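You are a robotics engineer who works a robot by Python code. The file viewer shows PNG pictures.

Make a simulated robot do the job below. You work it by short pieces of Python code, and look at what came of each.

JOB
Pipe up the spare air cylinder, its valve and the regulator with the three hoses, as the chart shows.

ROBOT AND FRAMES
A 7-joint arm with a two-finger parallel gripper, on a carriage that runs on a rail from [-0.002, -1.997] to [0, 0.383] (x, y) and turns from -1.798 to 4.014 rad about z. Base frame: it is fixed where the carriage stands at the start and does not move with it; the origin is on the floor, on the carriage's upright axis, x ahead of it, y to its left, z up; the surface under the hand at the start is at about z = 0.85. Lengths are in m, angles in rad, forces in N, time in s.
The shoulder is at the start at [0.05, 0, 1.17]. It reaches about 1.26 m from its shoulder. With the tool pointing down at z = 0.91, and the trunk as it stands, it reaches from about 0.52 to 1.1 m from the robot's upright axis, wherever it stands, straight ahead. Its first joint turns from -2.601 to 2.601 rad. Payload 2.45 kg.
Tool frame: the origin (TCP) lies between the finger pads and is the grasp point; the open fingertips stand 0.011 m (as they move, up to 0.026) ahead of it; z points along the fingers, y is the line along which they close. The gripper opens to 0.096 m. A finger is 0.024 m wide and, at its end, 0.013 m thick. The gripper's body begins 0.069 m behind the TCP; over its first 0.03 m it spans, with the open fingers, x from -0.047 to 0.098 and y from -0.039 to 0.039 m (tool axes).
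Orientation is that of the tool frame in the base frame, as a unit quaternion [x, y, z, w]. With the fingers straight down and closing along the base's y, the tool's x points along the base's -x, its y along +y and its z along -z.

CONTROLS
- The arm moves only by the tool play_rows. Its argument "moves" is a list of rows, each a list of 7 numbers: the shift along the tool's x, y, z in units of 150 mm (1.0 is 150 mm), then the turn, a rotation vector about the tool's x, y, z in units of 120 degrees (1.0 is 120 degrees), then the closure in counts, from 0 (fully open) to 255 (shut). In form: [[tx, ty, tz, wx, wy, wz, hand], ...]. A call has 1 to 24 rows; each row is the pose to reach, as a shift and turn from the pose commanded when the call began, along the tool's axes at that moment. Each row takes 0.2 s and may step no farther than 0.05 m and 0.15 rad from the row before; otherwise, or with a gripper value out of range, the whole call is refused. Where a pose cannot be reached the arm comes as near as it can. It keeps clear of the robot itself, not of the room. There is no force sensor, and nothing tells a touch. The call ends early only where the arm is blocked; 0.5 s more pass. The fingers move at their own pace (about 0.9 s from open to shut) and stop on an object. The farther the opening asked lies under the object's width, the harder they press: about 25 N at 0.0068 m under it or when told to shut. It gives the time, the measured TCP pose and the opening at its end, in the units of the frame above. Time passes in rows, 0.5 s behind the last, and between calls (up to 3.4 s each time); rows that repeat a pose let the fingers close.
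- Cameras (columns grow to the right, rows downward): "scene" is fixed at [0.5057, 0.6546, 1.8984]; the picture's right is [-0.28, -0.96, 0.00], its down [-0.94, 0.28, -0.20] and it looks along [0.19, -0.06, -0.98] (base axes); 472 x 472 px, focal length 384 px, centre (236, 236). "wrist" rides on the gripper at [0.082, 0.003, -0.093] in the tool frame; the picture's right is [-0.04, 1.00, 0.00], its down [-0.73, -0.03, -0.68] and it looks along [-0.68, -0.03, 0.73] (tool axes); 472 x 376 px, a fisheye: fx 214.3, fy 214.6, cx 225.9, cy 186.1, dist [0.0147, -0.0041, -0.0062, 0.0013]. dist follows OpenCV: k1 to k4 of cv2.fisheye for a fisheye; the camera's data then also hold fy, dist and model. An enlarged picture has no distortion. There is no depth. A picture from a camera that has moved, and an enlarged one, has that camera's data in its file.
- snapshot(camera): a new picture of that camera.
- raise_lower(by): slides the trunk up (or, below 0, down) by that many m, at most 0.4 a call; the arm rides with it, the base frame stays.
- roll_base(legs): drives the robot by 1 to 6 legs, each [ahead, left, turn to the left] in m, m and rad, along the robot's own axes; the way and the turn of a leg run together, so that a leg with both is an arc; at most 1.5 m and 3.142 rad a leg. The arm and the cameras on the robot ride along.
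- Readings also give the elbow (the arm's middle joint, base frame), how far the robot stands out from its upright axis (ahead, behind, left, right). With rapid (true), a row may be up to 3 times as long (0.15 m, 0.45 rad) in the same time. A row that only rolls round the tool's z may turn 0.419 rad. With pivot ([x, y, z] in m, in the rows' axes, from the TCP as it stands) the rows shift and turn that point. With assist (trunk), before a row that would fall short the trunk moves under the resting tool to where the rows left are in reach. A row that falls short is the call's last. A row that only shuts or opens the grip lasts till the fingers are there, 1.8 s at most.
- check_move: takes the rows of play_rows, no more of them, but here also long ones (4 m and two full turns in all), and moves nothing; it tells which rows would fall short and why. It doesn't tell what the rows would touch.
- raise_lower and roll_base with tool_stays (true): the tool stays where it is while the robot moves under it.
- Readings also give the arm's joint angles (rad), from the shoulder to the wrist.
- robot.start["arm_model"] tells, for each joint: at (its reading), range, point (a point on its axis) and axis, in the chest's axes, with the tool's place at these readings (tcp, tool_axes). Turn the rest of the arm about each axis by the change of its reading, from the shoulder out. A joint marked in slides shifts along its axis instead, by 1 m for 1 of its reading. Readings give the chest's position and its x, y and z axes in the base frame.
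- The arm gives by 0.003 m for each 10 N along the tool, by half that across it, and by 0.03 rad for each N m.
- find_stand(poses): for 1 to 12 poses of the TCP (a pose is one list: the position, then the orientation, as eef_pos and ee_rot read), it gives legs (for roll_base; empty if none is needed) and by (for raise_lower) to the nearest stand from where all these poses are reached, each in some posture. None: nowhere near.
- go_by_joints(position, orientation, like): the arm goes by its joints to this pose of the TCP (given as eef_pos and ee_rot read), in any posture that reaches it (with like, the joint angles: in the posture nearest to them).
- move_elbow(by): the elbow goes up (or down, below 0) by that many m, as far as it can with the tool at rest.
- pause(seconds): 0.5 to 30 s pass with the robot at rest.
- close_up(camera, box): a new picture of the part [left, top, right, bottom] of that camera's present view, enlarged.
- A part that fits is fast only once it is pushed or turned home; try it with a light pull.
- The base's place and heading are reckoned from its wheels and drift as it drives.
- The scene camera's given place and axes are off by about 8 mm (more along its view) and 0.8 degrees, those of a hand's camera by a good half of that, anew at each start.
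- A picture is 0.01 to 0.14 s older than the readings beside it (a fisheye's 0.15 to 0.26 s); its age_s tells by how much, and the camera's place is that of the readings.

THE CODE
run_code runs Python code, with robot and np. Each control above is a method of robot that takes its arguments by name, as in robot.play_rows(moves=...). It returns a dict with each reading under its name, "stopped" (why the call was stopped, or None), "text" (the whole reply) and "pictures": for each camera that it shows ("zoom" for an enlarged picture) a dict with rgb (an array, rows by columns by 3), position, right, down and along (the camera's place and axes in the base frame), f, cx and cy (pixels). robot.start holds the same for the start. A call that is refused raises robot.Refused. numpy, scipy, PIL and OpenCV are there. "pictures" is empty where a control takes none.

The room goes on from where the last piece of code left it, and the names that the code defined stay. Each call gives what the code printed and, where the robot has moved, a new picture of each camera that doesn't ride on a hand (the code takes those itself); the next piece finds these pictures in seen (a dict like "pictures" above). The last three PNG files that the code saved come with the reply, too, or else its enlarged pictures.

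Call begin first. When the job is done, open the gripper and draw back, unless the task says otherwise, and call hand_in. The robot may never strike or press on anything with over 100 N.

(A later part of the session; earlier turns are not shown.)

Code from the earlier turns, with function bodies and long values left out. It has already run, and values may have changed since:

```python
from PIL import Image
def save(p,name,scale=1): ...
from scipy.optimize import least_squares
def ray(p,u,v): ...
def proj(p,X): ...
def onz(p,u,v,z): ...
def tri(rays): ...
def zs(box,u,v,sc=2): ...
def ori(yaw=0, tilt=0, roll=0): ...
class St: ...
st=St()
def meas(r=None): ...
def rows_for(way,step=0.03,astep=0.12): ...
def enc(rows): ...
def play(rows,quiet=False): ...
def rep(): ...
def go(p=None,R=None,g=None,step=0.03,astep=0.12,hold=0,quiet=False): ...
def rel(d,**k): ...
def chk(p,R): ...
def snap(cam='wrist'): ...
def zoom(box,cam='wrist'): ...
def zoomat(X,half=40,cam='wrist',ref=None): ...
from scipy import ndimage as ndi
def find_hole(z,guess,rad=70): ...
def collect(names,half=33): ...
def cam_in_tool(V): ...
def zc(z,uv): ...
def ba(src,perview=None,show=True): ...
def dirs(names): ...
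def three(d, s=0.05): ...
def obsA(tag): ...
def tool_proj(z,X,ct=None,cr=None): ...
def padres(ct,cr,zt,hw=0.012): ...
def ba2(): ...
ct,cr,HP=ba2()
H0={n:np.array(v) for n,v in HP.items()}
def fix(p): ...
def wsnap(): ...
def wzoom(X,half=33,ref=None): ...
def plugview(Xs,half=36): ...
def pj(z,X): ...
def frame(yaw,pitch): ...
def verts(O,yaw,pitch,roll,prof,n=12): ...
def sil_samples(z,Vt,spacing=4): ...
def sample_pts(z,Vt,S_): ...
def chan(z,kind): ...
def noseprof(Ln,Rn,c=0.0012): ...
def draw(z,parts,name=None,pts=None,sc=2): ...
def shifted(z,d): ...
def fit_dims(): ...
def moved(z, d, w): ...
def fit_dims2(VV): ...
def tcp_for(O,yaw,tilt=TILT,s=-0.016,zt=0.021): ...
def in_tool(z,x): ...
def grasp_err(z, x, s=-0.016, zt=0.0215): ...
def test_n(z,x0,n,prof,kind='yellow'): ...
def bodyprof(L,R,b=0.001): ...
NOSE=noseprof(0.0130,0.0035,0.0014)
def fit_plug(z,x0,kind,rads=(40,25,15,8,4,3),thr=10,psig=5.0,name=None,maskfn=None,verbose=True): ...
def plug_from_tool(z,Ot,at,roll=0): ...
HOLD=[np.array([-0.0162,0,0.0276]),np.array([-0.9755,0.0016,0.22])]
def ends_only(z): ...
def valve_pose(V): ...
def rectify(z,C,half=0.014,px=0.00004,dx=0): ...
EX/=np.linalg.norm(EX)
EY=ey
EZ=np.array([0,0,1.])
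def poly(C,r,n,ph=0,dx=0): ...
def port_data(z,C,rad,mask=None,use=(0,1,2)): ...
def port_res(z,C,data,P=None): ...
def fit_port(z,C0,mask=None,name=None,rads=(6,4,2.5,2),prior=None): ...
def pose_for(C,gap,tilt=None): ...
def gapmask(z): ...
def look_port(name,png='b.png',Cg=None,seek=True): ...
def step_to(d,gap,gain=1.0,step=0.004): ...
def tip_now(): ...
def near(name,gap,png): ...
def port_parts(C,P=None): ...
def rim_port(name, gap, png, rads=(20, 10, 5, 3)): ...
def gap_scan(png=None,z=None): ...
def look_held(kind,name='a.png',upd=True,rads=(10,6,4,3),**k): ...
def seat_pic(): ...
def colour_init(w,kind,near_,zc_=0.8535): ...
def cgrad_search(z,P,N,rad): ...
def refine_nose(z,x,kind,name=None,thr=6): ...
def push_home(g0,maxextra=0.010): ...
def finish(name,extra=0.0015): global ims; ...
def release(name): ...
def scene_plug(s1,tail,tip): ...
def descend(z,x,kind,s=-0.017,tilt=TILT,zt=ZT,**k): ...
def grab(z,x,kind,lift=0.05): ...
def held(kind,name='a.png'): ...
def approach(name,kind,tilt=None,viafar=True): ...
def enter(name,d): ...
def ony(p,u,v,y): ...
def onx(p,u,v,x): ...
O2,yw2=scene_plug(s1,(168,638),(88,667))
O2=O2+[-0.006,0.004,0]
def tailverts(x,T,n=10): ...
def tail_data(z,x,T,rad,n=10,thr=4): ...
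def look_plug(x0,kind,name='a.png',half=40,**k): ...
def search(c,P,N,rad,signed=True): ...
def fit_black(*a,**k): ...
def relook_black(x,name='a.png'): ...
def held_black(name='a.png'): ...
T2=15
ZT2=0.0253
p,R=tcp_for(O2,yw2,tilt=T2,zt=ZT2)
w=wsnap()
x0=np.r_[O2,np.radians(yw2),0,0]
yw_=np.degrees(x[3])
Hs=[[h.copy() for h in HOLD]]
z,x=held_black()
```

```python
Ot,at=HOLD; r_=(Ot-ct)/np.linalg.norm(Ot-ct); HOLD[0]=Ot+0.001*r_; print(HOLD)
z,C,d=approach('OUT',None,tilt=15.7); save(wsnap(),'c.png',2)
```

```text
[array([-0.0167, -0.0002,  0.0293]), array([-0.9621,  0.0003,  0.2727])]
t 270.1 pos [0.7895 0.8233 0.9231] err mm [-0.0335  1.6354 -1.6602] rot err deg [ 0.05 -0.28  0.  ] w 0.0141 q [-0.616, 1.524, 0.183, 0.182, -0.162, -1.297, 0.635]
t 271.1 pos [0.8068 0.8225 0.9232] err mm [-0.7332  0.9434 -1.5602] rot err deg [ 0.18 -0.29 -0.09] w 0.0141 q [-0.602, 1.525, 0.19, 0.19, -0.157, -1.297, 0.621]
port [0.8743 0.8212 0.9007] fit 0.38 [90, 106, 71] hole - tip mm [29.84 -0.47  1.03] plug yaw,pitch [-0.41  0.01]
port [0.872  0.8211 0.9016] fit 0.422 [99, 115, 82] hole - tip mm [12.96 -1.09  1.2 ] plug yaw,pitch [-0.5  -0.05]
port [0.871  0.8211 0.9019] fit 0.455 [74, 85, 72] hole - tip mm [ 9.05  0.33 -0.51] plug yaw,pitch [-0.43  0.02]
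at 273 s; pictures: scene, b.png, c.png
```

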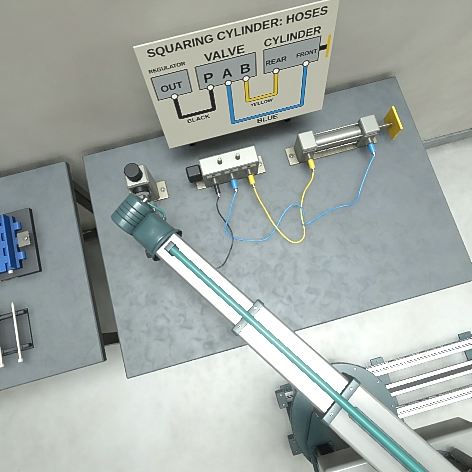

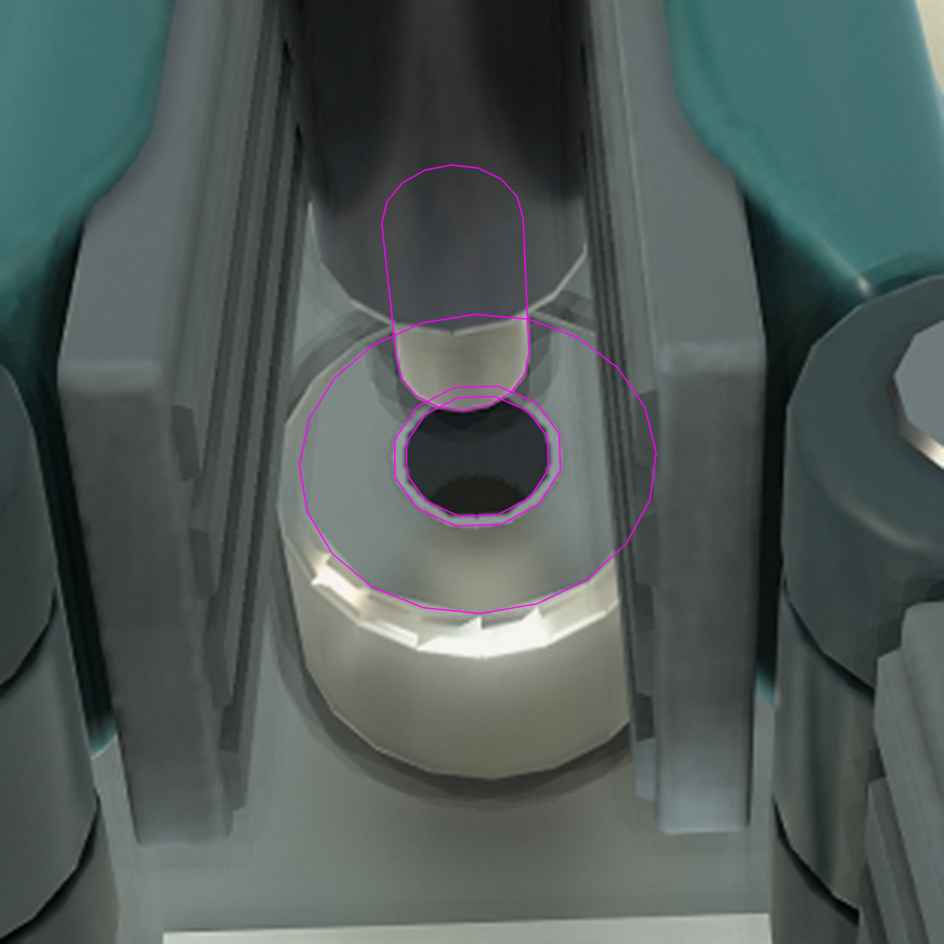

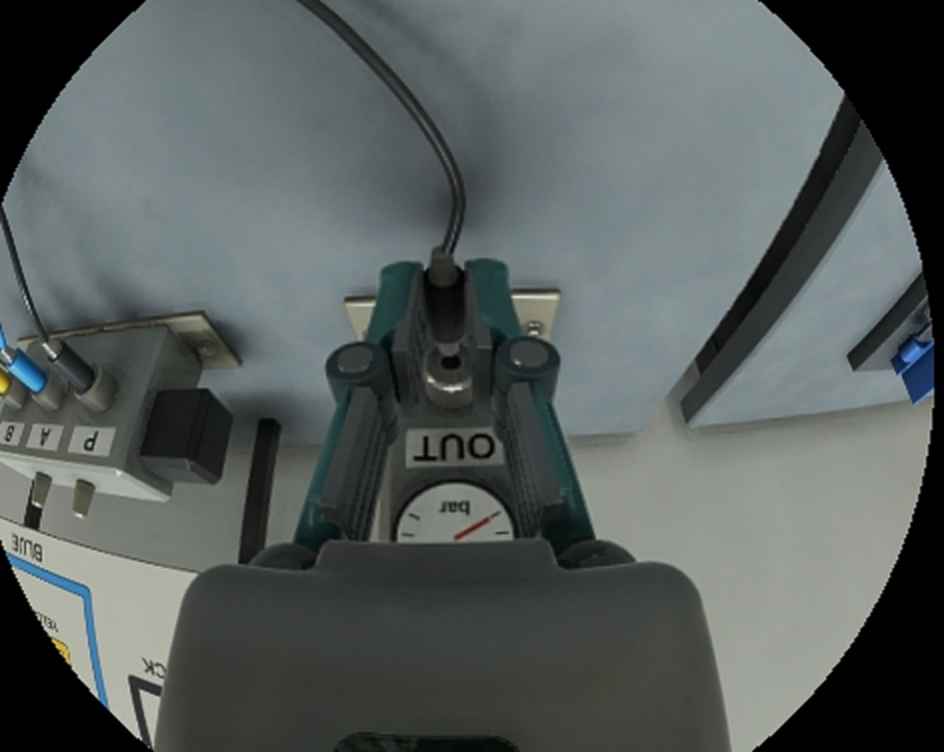

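```python
def hole_only(z,C):
    m=gapmask(z); C=np.array(C)
    for rad in (3,2):
        dt=port_data(z,C,rad,m,use=(0,1)); s=least_squares(lambda C_:port_res(z,C_,dt),C,loss='soft_l1',f_scale=0.6,x_scale=0.001); C=s.x
    pt,Rt=z['tool']; D=C-(pt+Rt.apply(HOLD[0]+0.013*HOLD[1])); return np.array([D@EX,D@EY,D@EZ])
print('hole only',hole_only(z,C)*1000,'all',d*1000)
step_to(d,0.004); z,C,d=near('OUT',0.004,'a.png'); print('hole only',hole_only(z,C)*1000)
```

```text
hole only [8.2095 0.3539 0.062 ] all [ 9.0543  0.333  -0.506 ]
port [0.8551 0.8209 0.9112] fit 0.489 [35, 33, 69] hole - tip mm [-11.54   1.12   8.58] plug yaw,pitch [-0.4   0.05]
hole only [-8.0818  1.3257  6.34  ]
at 274 s; pictures: scene, a.png
```

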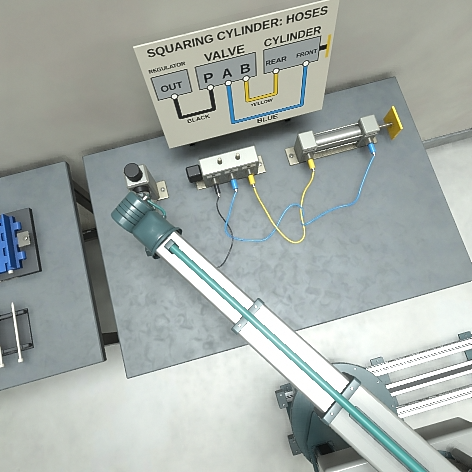

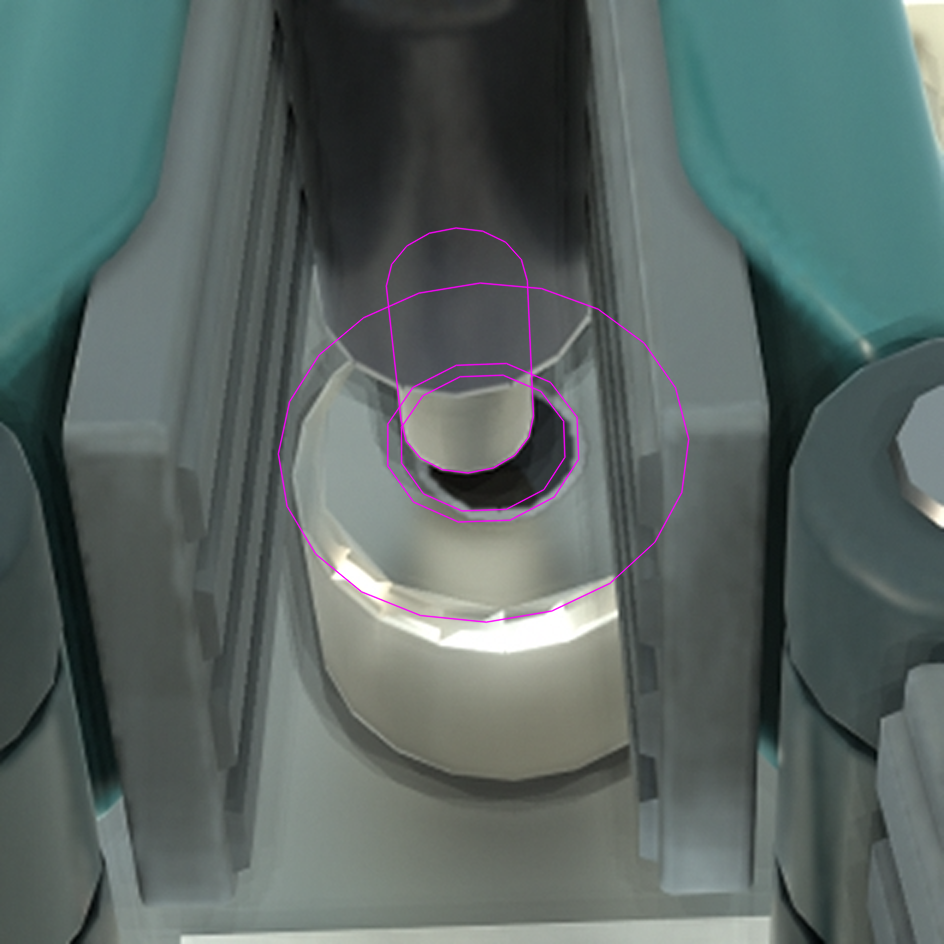

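```python
def refit_from(z,uv,gap,png):
    pt,Rt=z['tool']; tip=pt+Rt.apply(HOLD[0]+0.013*HOLD[1]); o,dd=ray(z,uv[0]/2,uv[1]/2); C=o+dd*((tip+EX*gap-o)@EX)/(dd@EX)
    m=gapmask(z)
    for rad in (4,3,2):
        dt=port_data(z,C,rad,m,use=(0,1)); C0=C.copy()
        s=least_squares(lambda C_:np.r_[port_res(z,C_,dt),((C_-tip)@EX-gap)/0.0005],C,loss='soft_l1',f_scale=0.6,x_scale=0.001); C=s.x
    D=C-tip; d=np.array([D@EX,D@EY,D@EZ]); print('hole - tip',(d*1000).round(2))
    xp=plug_from_tool(z,*HOLD); draw(z,port_parts(C)+[verts(xp[:3],*xp[3:6],NOSE)],png); return d
d=refit_from(z,(499,449),0.002,'a.png')
rel(EY*d[1],hold=1)
z=wzoom(tip_now()+EX*0.002,33); save(z,'b.png',2)
```

```text
hole - tip [ 4.46  1.56 -1.94]
t 274.3 pos [0.8301 0.8219 0.9259] err mm [ 0.7057  0.142  -0.5782] rot err deg [ 0.18 -0.29 -0.09] w 0.0141 q [-0.586, 1.531, 0.199, 0.199, -0.154, -1.297, 0.606]
at 274 s; pictures: scene, a.png, b.png
```

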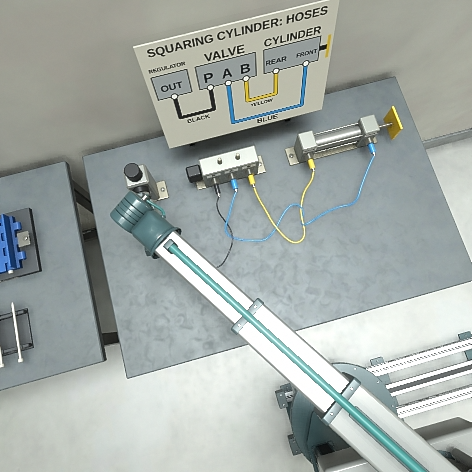

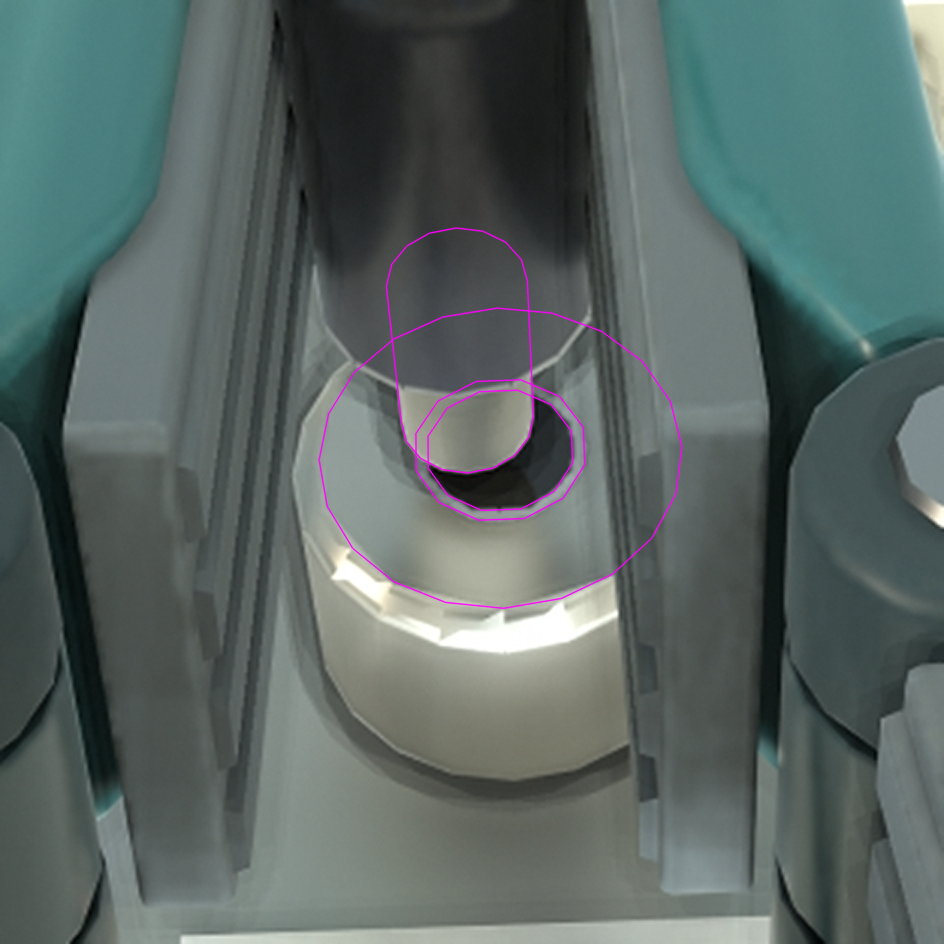

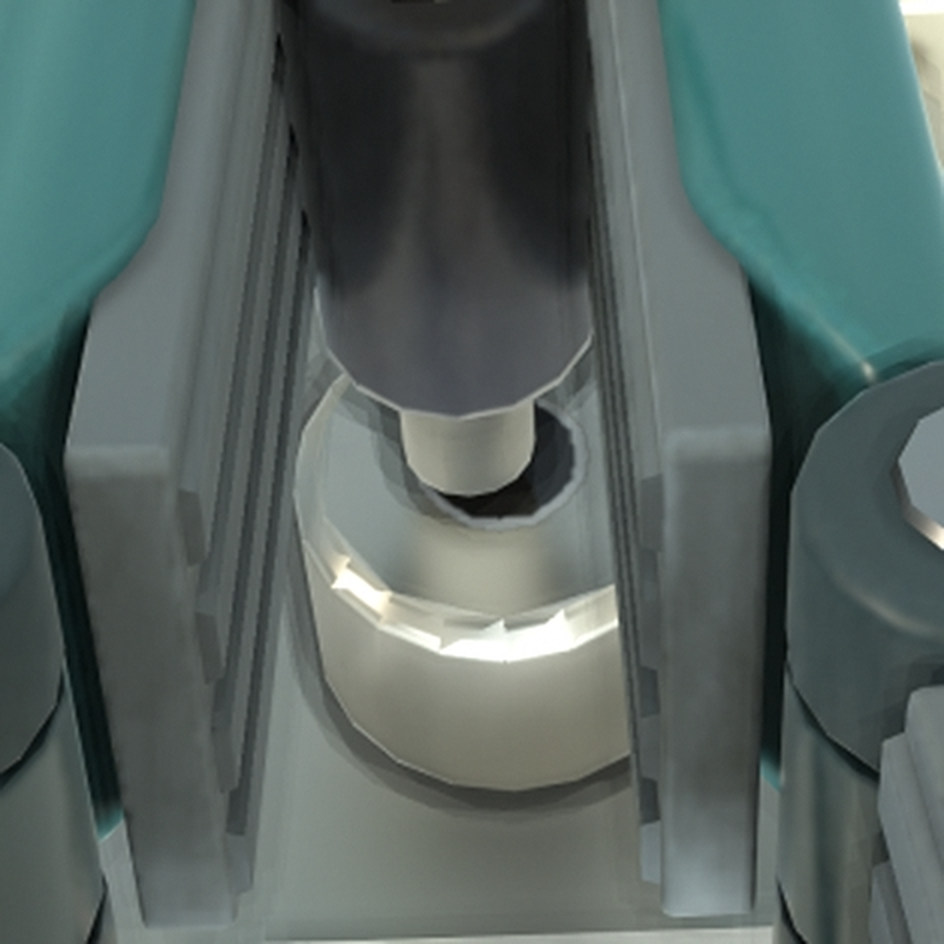

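```python
def look_out(gap,png=None):
    z=wzoom(tip_now()+EX*gap,33); pt,Rt=z['tool']; tip=pt+Rt.apply(HOLD[0]+0.013*HOLD[1]); m=gapmask(z)
    # coarse search of the hole's visible outline over sideways and height offsets
    g=chan(z,'grey'); t=np.radians(np.linspace(-10,190,41)); best=None
    for dy in np.arange(-0.004,0.0041,0.0002):
        for dz in np.arange(-0.004,0.0041,0.0002):
            C=tip+EX*gap+EY*dy+EZ*dz; U=np.outer(np.cos(t),EY)+np.outer(np.sin(t),EZ)
            Pi=pj(z,C+0.0036*U); Po=pj(z,C+0.00435*U)
            sc=np.mean(np.clip(ndi.map_coordinates(g,[Po[:,1]-.5,Po[:,0]-.5],order=1)-ndi.map_coordinates(g,[Pi[:,1]-.5,Pi[:,0]-.5],order=1),-20,60))
            if best is None or sc>best[0]: best=(sc,C)
    C=best[1]
    for rad in (4,3,2):
        dt=port_data(z,C,rad,m,use=(0,1))
        s=least_squares(lambda C_:np.r_[port_res(z,C_,dt),((C_-tip)@EX-gap)/0.002],C,loss='soft_l1',f_scale=0.6,x_scale=0.001); C=s.x
    D=C-tip; d=np.array([D@EX,D@EY,D@EZ]); print('port',C,'hole - tip',(d*1000).round(2),[len(q[1]) for q in dt])
    xp=plug_from_tool(z,*HOLD)
    if png: draw(z,port_parts(C)+[verts(xp[:3],*xp[3:6],NOSE)],png)
    return d
rel(-EX*0.014,step=0.005,hold=1); d=look_out(0.014)
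for gp in (0.013,0.010,0.007):
    step_to(np.r_[max(d[0],gp+0.002),d[1:]],gp,gain=0.8,step=0.002); d=look_out(gp,'a.png' if gp>0.008 else 'b.png')
```

```text
t 275.3 pos [0.8169 0.824  0.9254] err mm [ 1.5055  2.158  -1.0782] rot err deg [ 0.18 -0.29 -0.09] w 0.0141 q [-0.597, 1.529, 0.194, 0.194, -0.157, -1.297, 0.618]
port [0.8685 0.8222 0.9012] hole - tip [15.05 -0.96 -0.58] [97, 114]
port [0.8702 0.8211 0.9011] hole - tip [15.92 -0.68 -0.36] [96, 114]
port [0.871  0.8224 0.9016] hole - tip [11.13  0.8  -0.19] [89, 97]
port [0.8704 0.8214 0.9016] hole - tip [ 5.99 -0.1  -1.06] [60, 74]
at 278 s; pictures: scene, a.png, b.png
```

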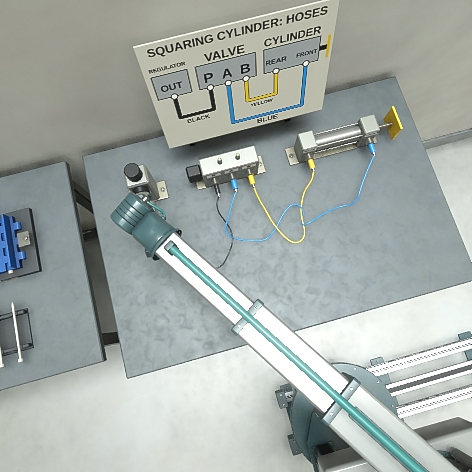

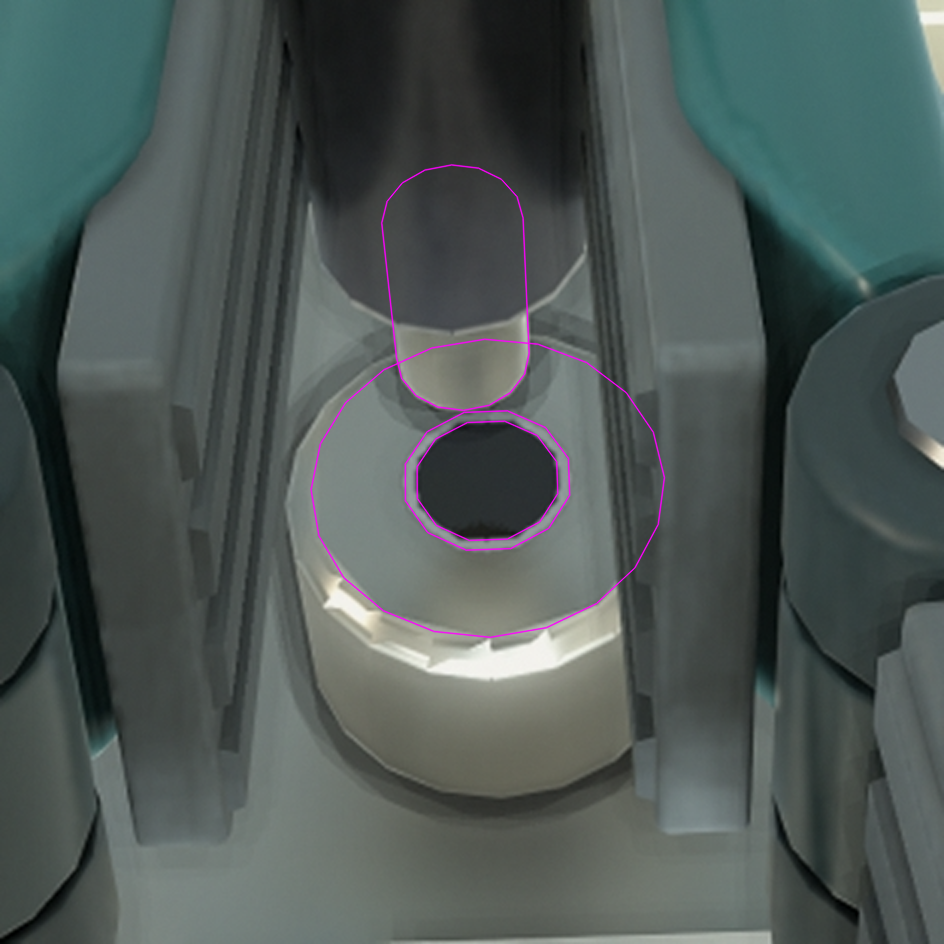

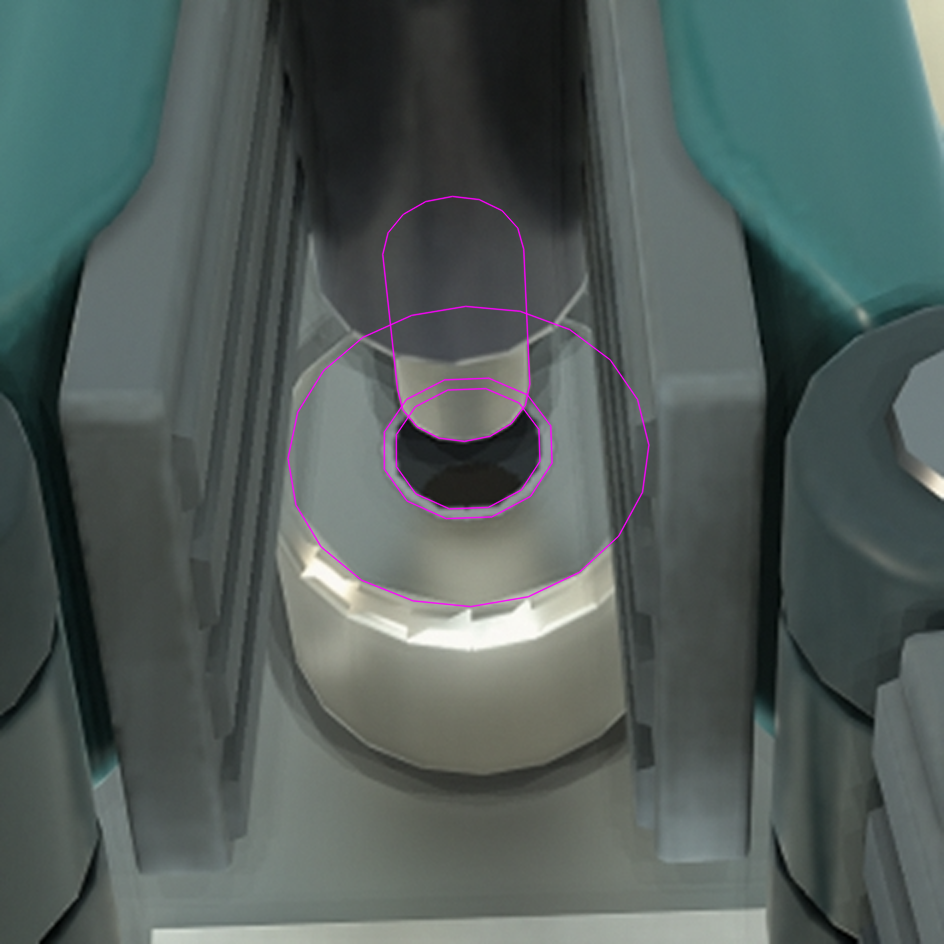

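```python
step_to(d,0.003,gain=0.8,step=0.002); d=look_out(0.003,'a.png')
if np.hypot(d[1],d[2])<0.0012:
    rel(EX*(d[0]+0.002)+0.6*(EY*d[1]+EZ*d[2]),step=0.002,hold=1); g_=gap_scan('b.png')
```

```text
port [0.8706 0.8217 0.9008] hole - tip [ 3.05 -0.19  0.13] [59, 70]
t 279.8 pos [0.8359 0.8223 0.9245] err mm [ 0.3697  1.4421 -0.3045] rot err deg [ 0.27 -0.29  0.03] w 0.0141 q [-0.585, 1.527, 0.201, 0.201, -0.152, -1.295, 0.602]
gap body-face mm 13.1 score 9.7 11.7
at 280 s; pictures: scene, a.png, b.png
```

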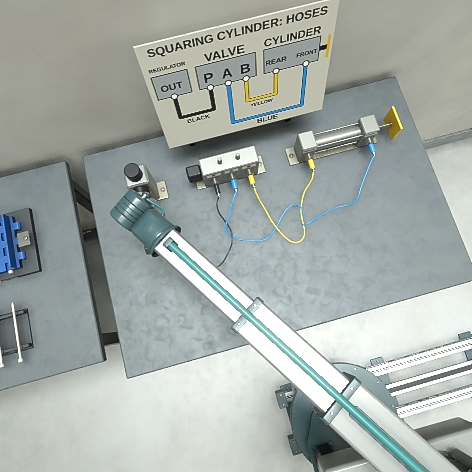

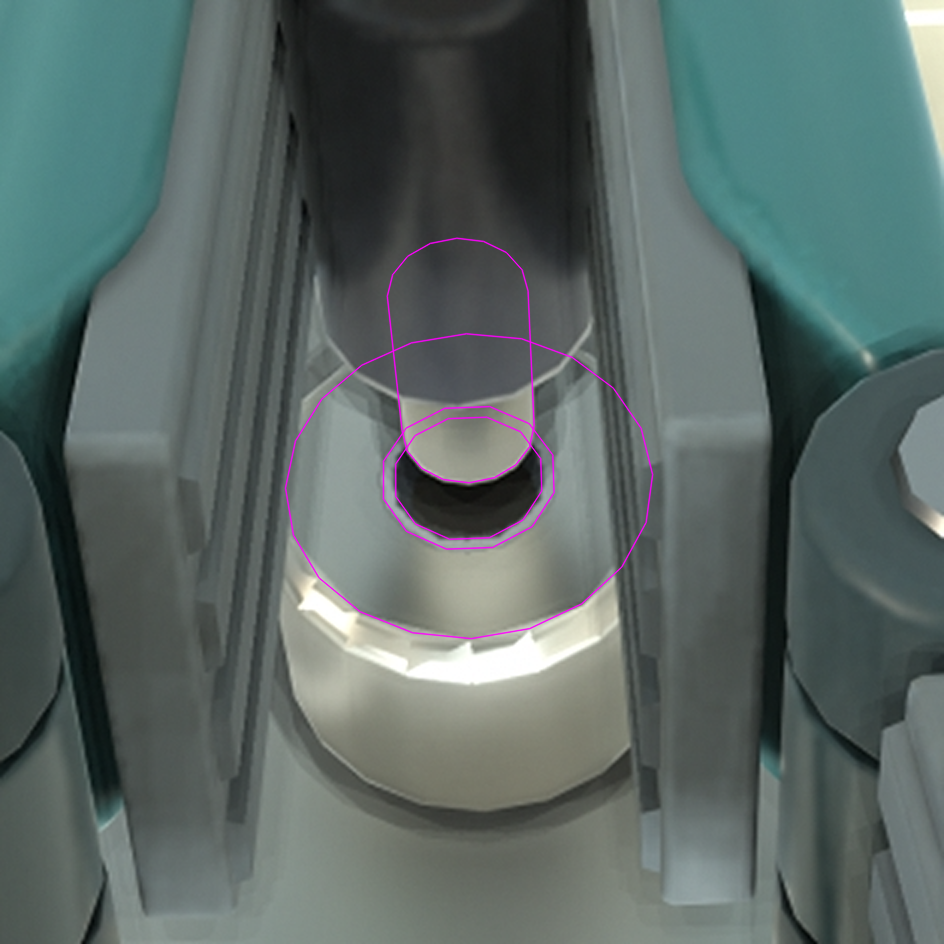

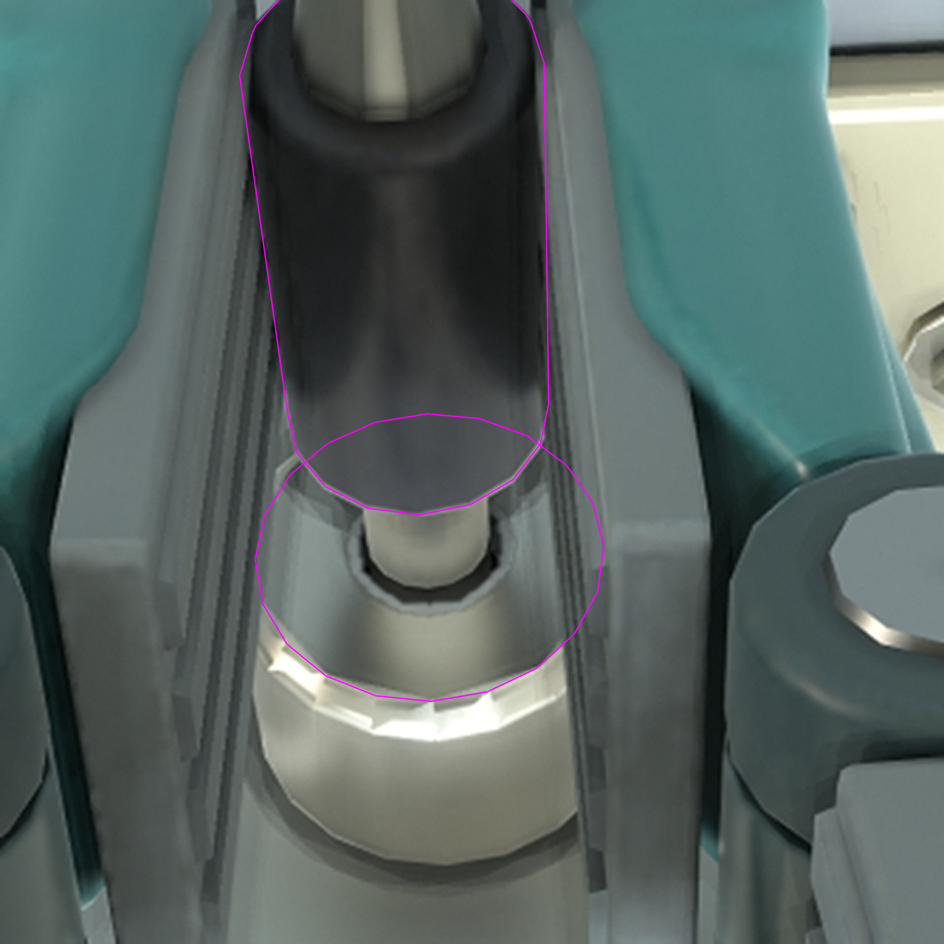

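```python
ims=[]
rel(EX*0.004+EZ*0.0003,step=0.002,hold=1); g_=gap_scan('a.png'); seat_pic()
if g_<0.0118:
    for i in range(2):
        rel(EX*0.004,step=0.002,hold=1); g_=gap_scan('b.png'); seat_pic()
```

```text
t 280.6 pos [0.8355 0.8202 0.9246] err mm [-4.0302 -0.6339 -0.5045] rot err deg [ 0.18 -0.04 -0.09] w 0.0141 q [-0.583, 1.529, 0.202, 0.202, -0.15, -1.299, 0.6]
gap body-face mm 11.7 score 10.1 12.0
t 281.3 pos [0.8396 0.8212 0.9257] err mm [-3.9301  0.3901  0.5955] rot err deg [ 0.18  0.07 -0.09] w 0.0141 q [-0.579, 1.529, 0.204, 0.204, -0.148, -1.299, 0.599]
gap body-face mm 7.5 score 11.5 11.4
t 282.4 pos [0.8432 0.8226 0.9247] err mm [-4.3301  1.8141 -0.4045] rot err deg [ 0.06  0.53 -0.11] w 0.0141 q [-0.578, 1.529, 0.206, 0.206, -0.147, -1.307, 0.593]
gap body-face mm 4.2 score 11.7 11.9
at 282 s; pictures: scene, a.png, b.png, c.png
```

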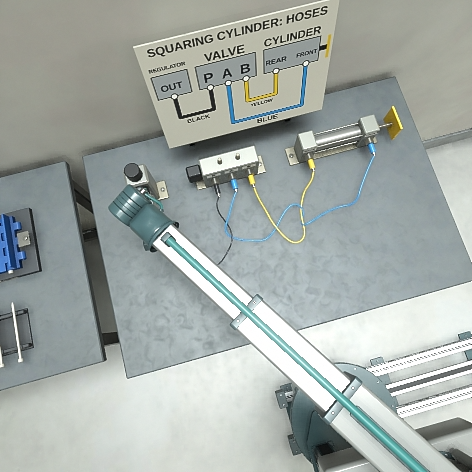

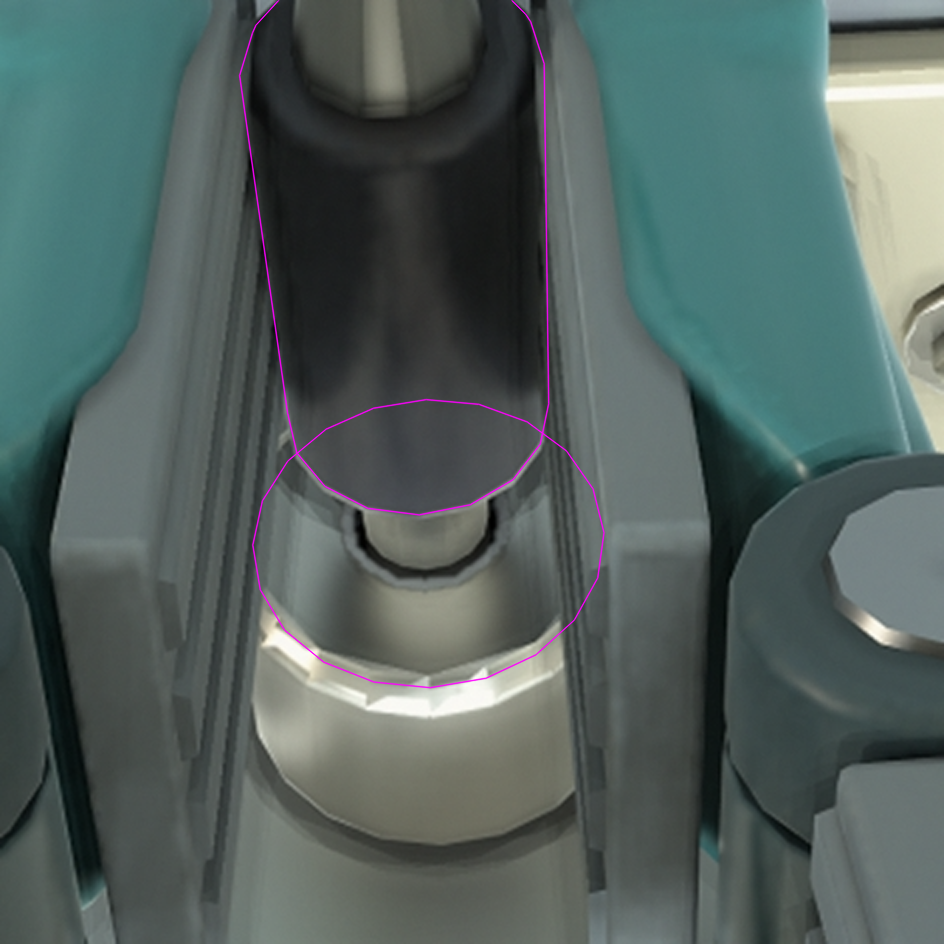

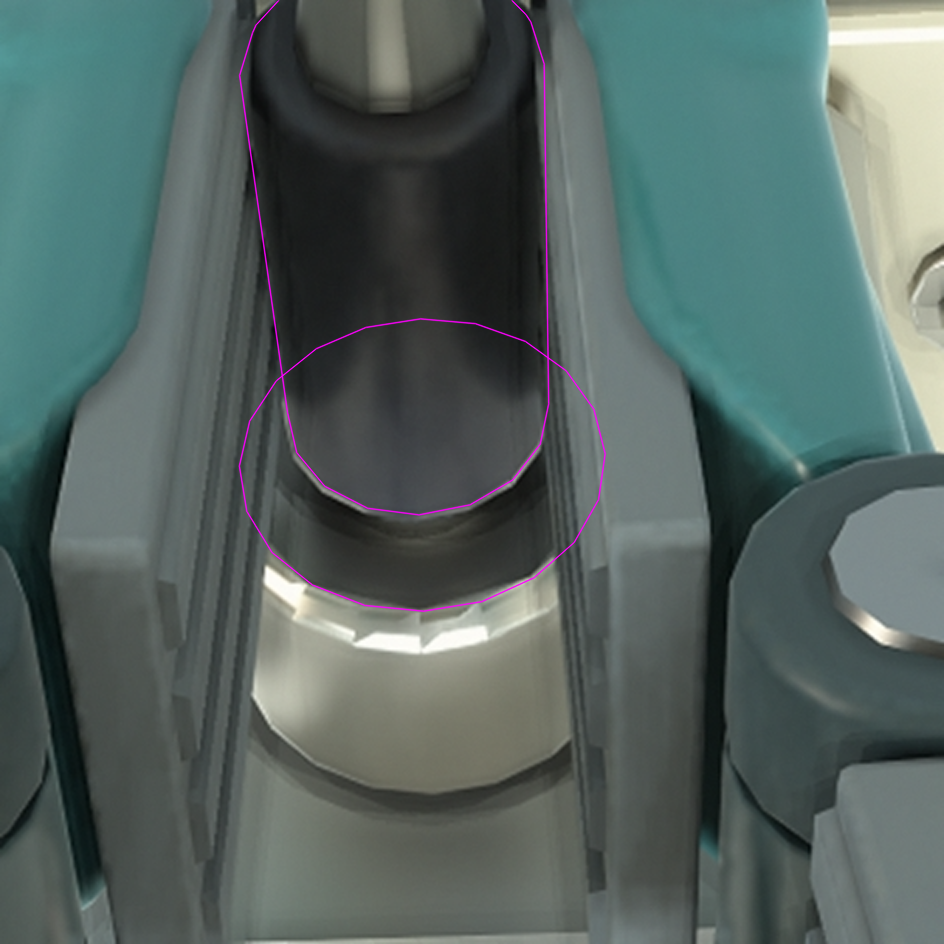

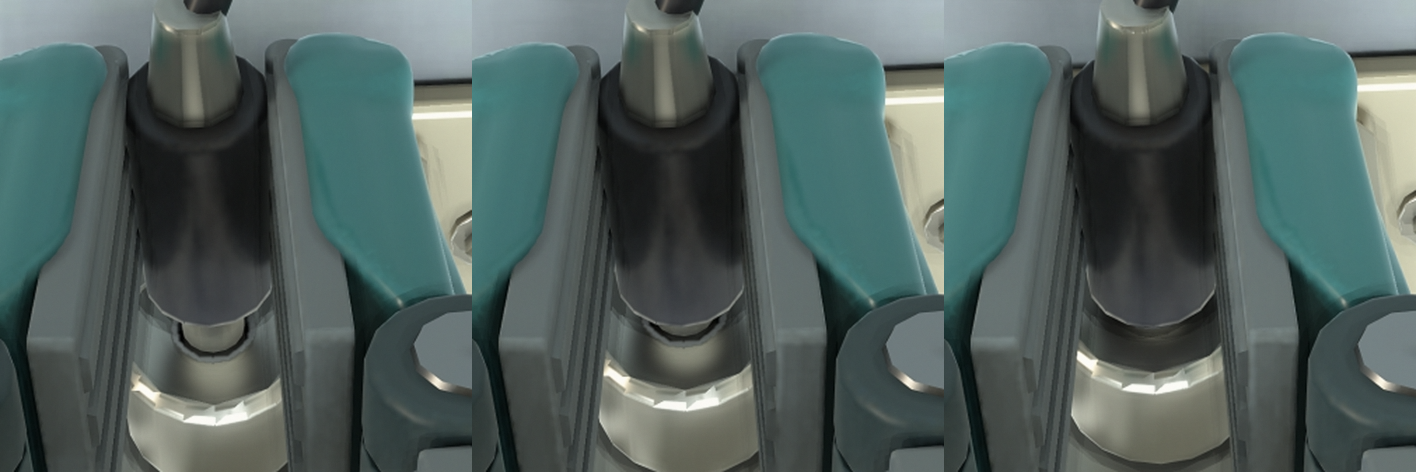

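```python
ims=[]; g_=push_home(g_,0.004)
```

```text
t 283.1 pos [0.8456 0.822  0.9257] err mm [-5.93    1.2381  0.5955] rot err deg [-0.05  0.75 -0.13] w 0.0141 q [-0.576, 1.529, 0.208, 0.208, -0.145, -1.311, 0.59]
gap body-face mm 1.3 score 11.9 11.9
t 283.8 pos [0.847  0.8232 0.9252] err mm [-7.03    2.4531  0.0955] rot err deg [-0.05  0.75 -0.13] w 0.0141 q [-0.574, 1.529, 0.209, 0.208, -0.143, -1.311, 0.588]
gap body-face mm -0.1 score 12.0 11.4
at 284 s; pictures: scene, b.png, c.png
```

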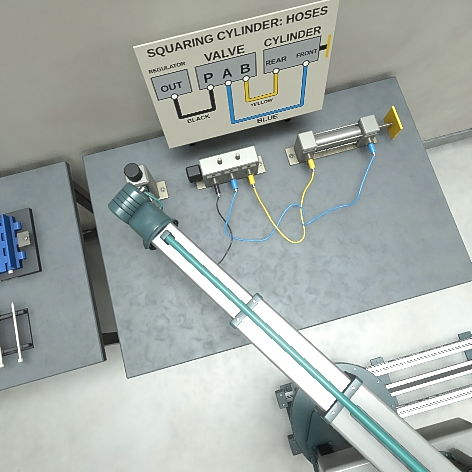

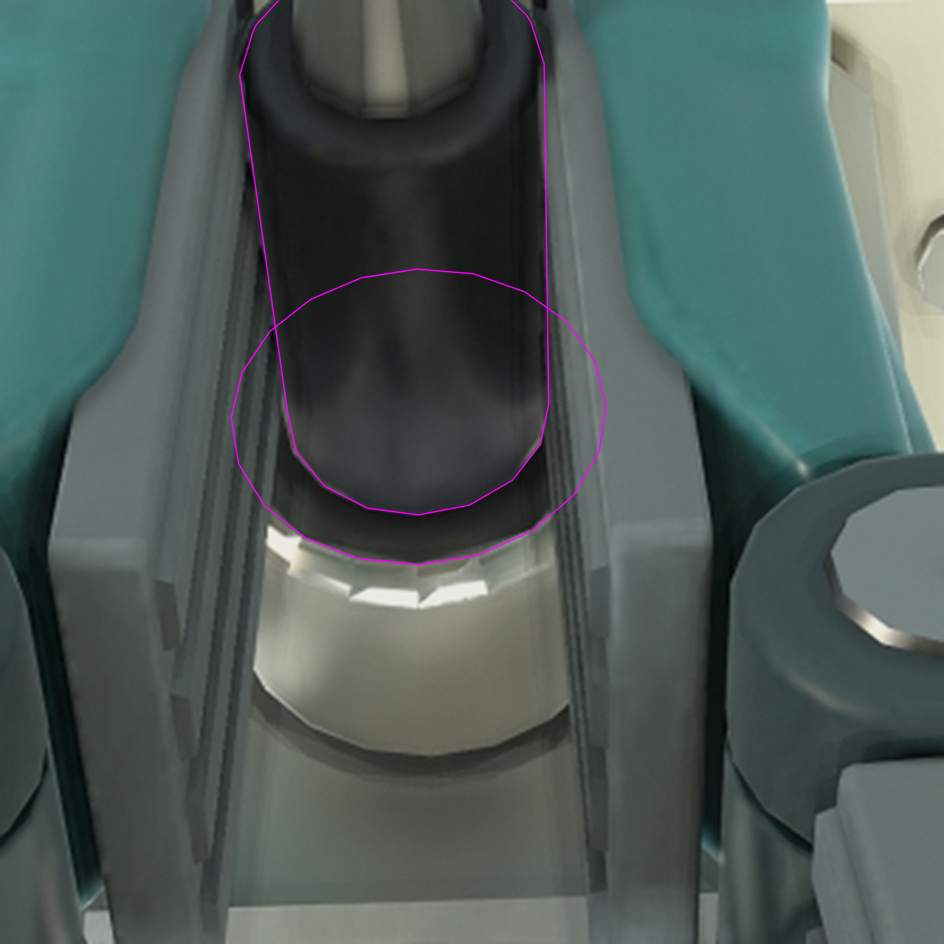

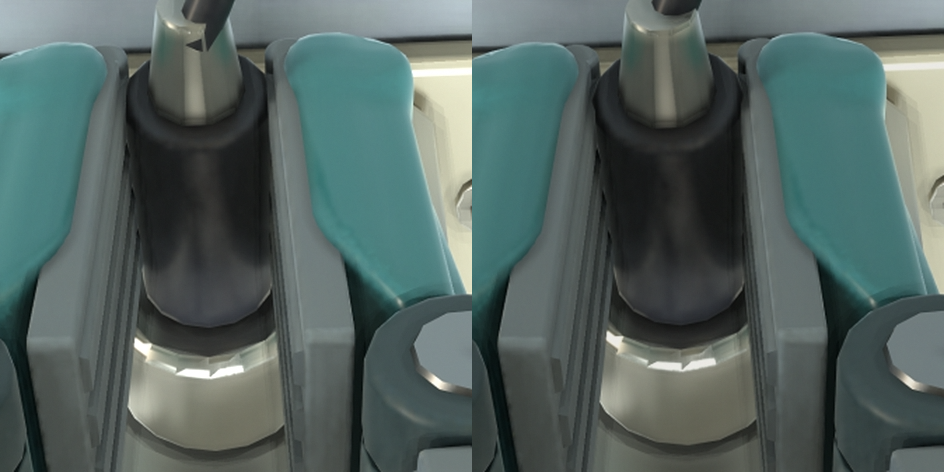

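```python
gs_=finish('OUT',0.0015)
if gs_[2]<0.0007:
    rel(-EX*0.003,quiet=True); go(g=180,hold=1,quiet=True)
    rel([-0.012,0,0.026],step=0.008,quiet=True); rel([-0.025,0,0.024],step=0.015,hold=1)
    w=wsnap(); save(w,'a.png',2); z=wzoom(H0['OUT']-EX*0.01,33,w); save(z,'b.png',2)
```

```text
t 284.2 pos [0.8471 0.8231 0.9253] err mm [-8.4299  2.3621  0.1955] rot err deg [-0.06  0.88 -0.01] w 0.0141 q [-0.572, 1.529, 0.209, 0.209, -0.141, -1.314, 0.586]
gap body-face mm -0.4 score 12.0 10.9
t 285.3 pos [0.8466 0.8231 0.9247] err mm [ 2.5138  2.2934 -0.4045] rot err deg [ 0.16 -0.17  0.02] w 0.0141 q [-0.578, 1.529, 0.206, 0.206, -0.152, -1.293, 0.593]
gap body-face mm -0.4 score 12.0 11.2
light pull moved it by mm 0.0
t 286.0 pos [0.8468 0.8231 0.9249] err mm [-3.2861  2.3294 -0.2045] rot err deg [ 0.06  0.18 -0.11] w 0.0141 q [-0.576, 1.529, 0.208, 0.208, -0.148, -1.302, 0.592]
gap body-face mm -0.1 score 12.0 11.3
t 289.7 pos [0.8118 0.8221 0.9745] err mm [ 1.7139  1.3114 -0.6045] rot err deg [ 0.05 -0.04  0.  ] w 0.0278 q [-0.599, 1.585, 0.192, 0.19, -0.154, -1.358, 0.607]
at 290 s; pictures: scene, c.png, a.png, b.png
```

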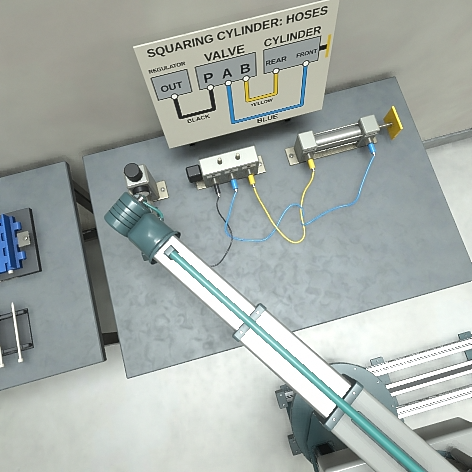

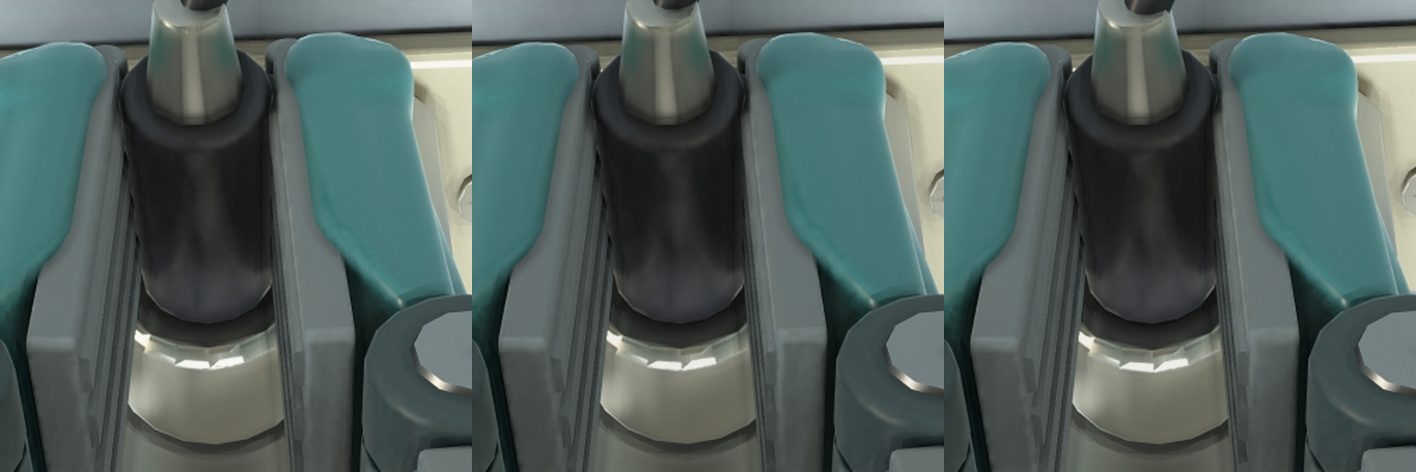

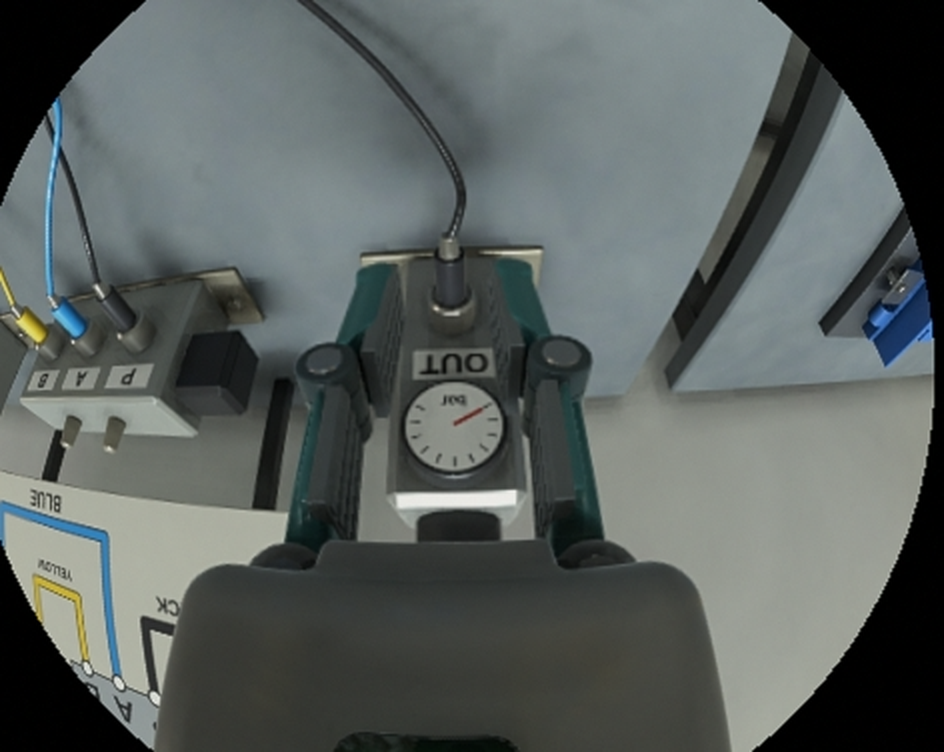

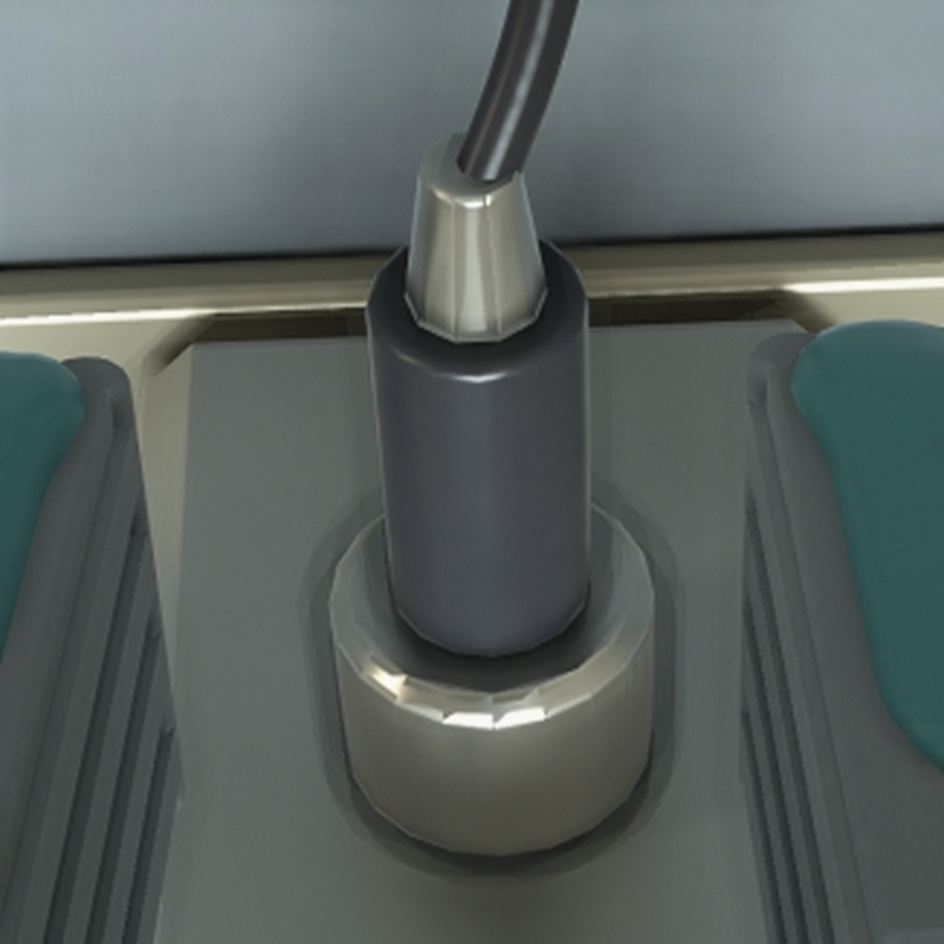

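```python
go([0.77,0.80,1.03],ori(0,10)); go([0.77,0.70,1.05],ori(88,0))
side={}
H0['REAR']=np.array([0.869,0.352,0.9012]); H0['FRONT']=np.array([0.8693,0.172,0.9013])
for p,names in [([0.845,0.70,1.05],['OUT']),([0.855,0.57,1.04],['P','A','B']),([0.855,0.35,1.03],['REAR']),([0.855,0.18,1.03],['FRONT'])]:
    go(p,ori(88,0),hold=1); w=wsnap()
    for n in names: side[n]=wzoom(H0[n]-EX*0.008,24,w)
T=[np.asarray(side[n]['rgb']).astype(np.uint8) for n in ['OUT','P','A','B','REAR','FRONT']]
Image.fromarray(np.vstack([np.hstack(T[:3]),np.hstack(T[3:])])).save('a.png')
```

```text
t 290.8 pos [0.7688 0.8    1.0292] err mm [-1.2  0.  -0.8] rot err deg [0.09 0.02 0.24] w 0.0278 q [-0.592, 1.66, 0.178, 0.178, -0.093, -1.511, 0.571]
t 294.0 pos [0.7711 0.7019 1.0491] err mm [ 1.1  1.9 -0.9] rot err deg [ 0.08 -0.08  0.06] w 0.0278 q [-0.459, 1.691, 0.173, 0.171, 0.0, -1.691, -1.091]
t 295.3 pos [0.8447 0.7026 1.0495] err mm [-0.3  2.6 -0.5] rot err deg [ 0.08 -0.08  0.06] w 0.0278 q [-0.424, 1.682, 0.206, 0.206, 0.0, -1.682, -1.126]
t 296.7 pos [0.8523 0.5725 1.0395] err mm [-2.7  2.5 -0.5] rot err deg [ 0.16 -0.16  0.06] w 0.0278 q [-0.276, 1.674, 0.188, 0.187, 0.002, -1.672, -1.274]
t 299.1 pos [0.8563 0.35   1.0314] err mm [1.3 0.  1.4] rot err deg [ 0.08 -0.08  0.06] w 0.0278 q [-0.005, 1.667, 0.175, 0.175, 0.0, -1.667, -1.543]
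t 301.0 pos [0.8535 0.1803 1.029 ] err mm [-1.5  0.3 -1. ] rot err deg [ 0.08 -0.08  0.06] w 0.0278 q [0.206, 1.663, 0.183, 0.183, 0.0, -1.663, -1.754]
at 301 s; pictures: scene, a.png
```

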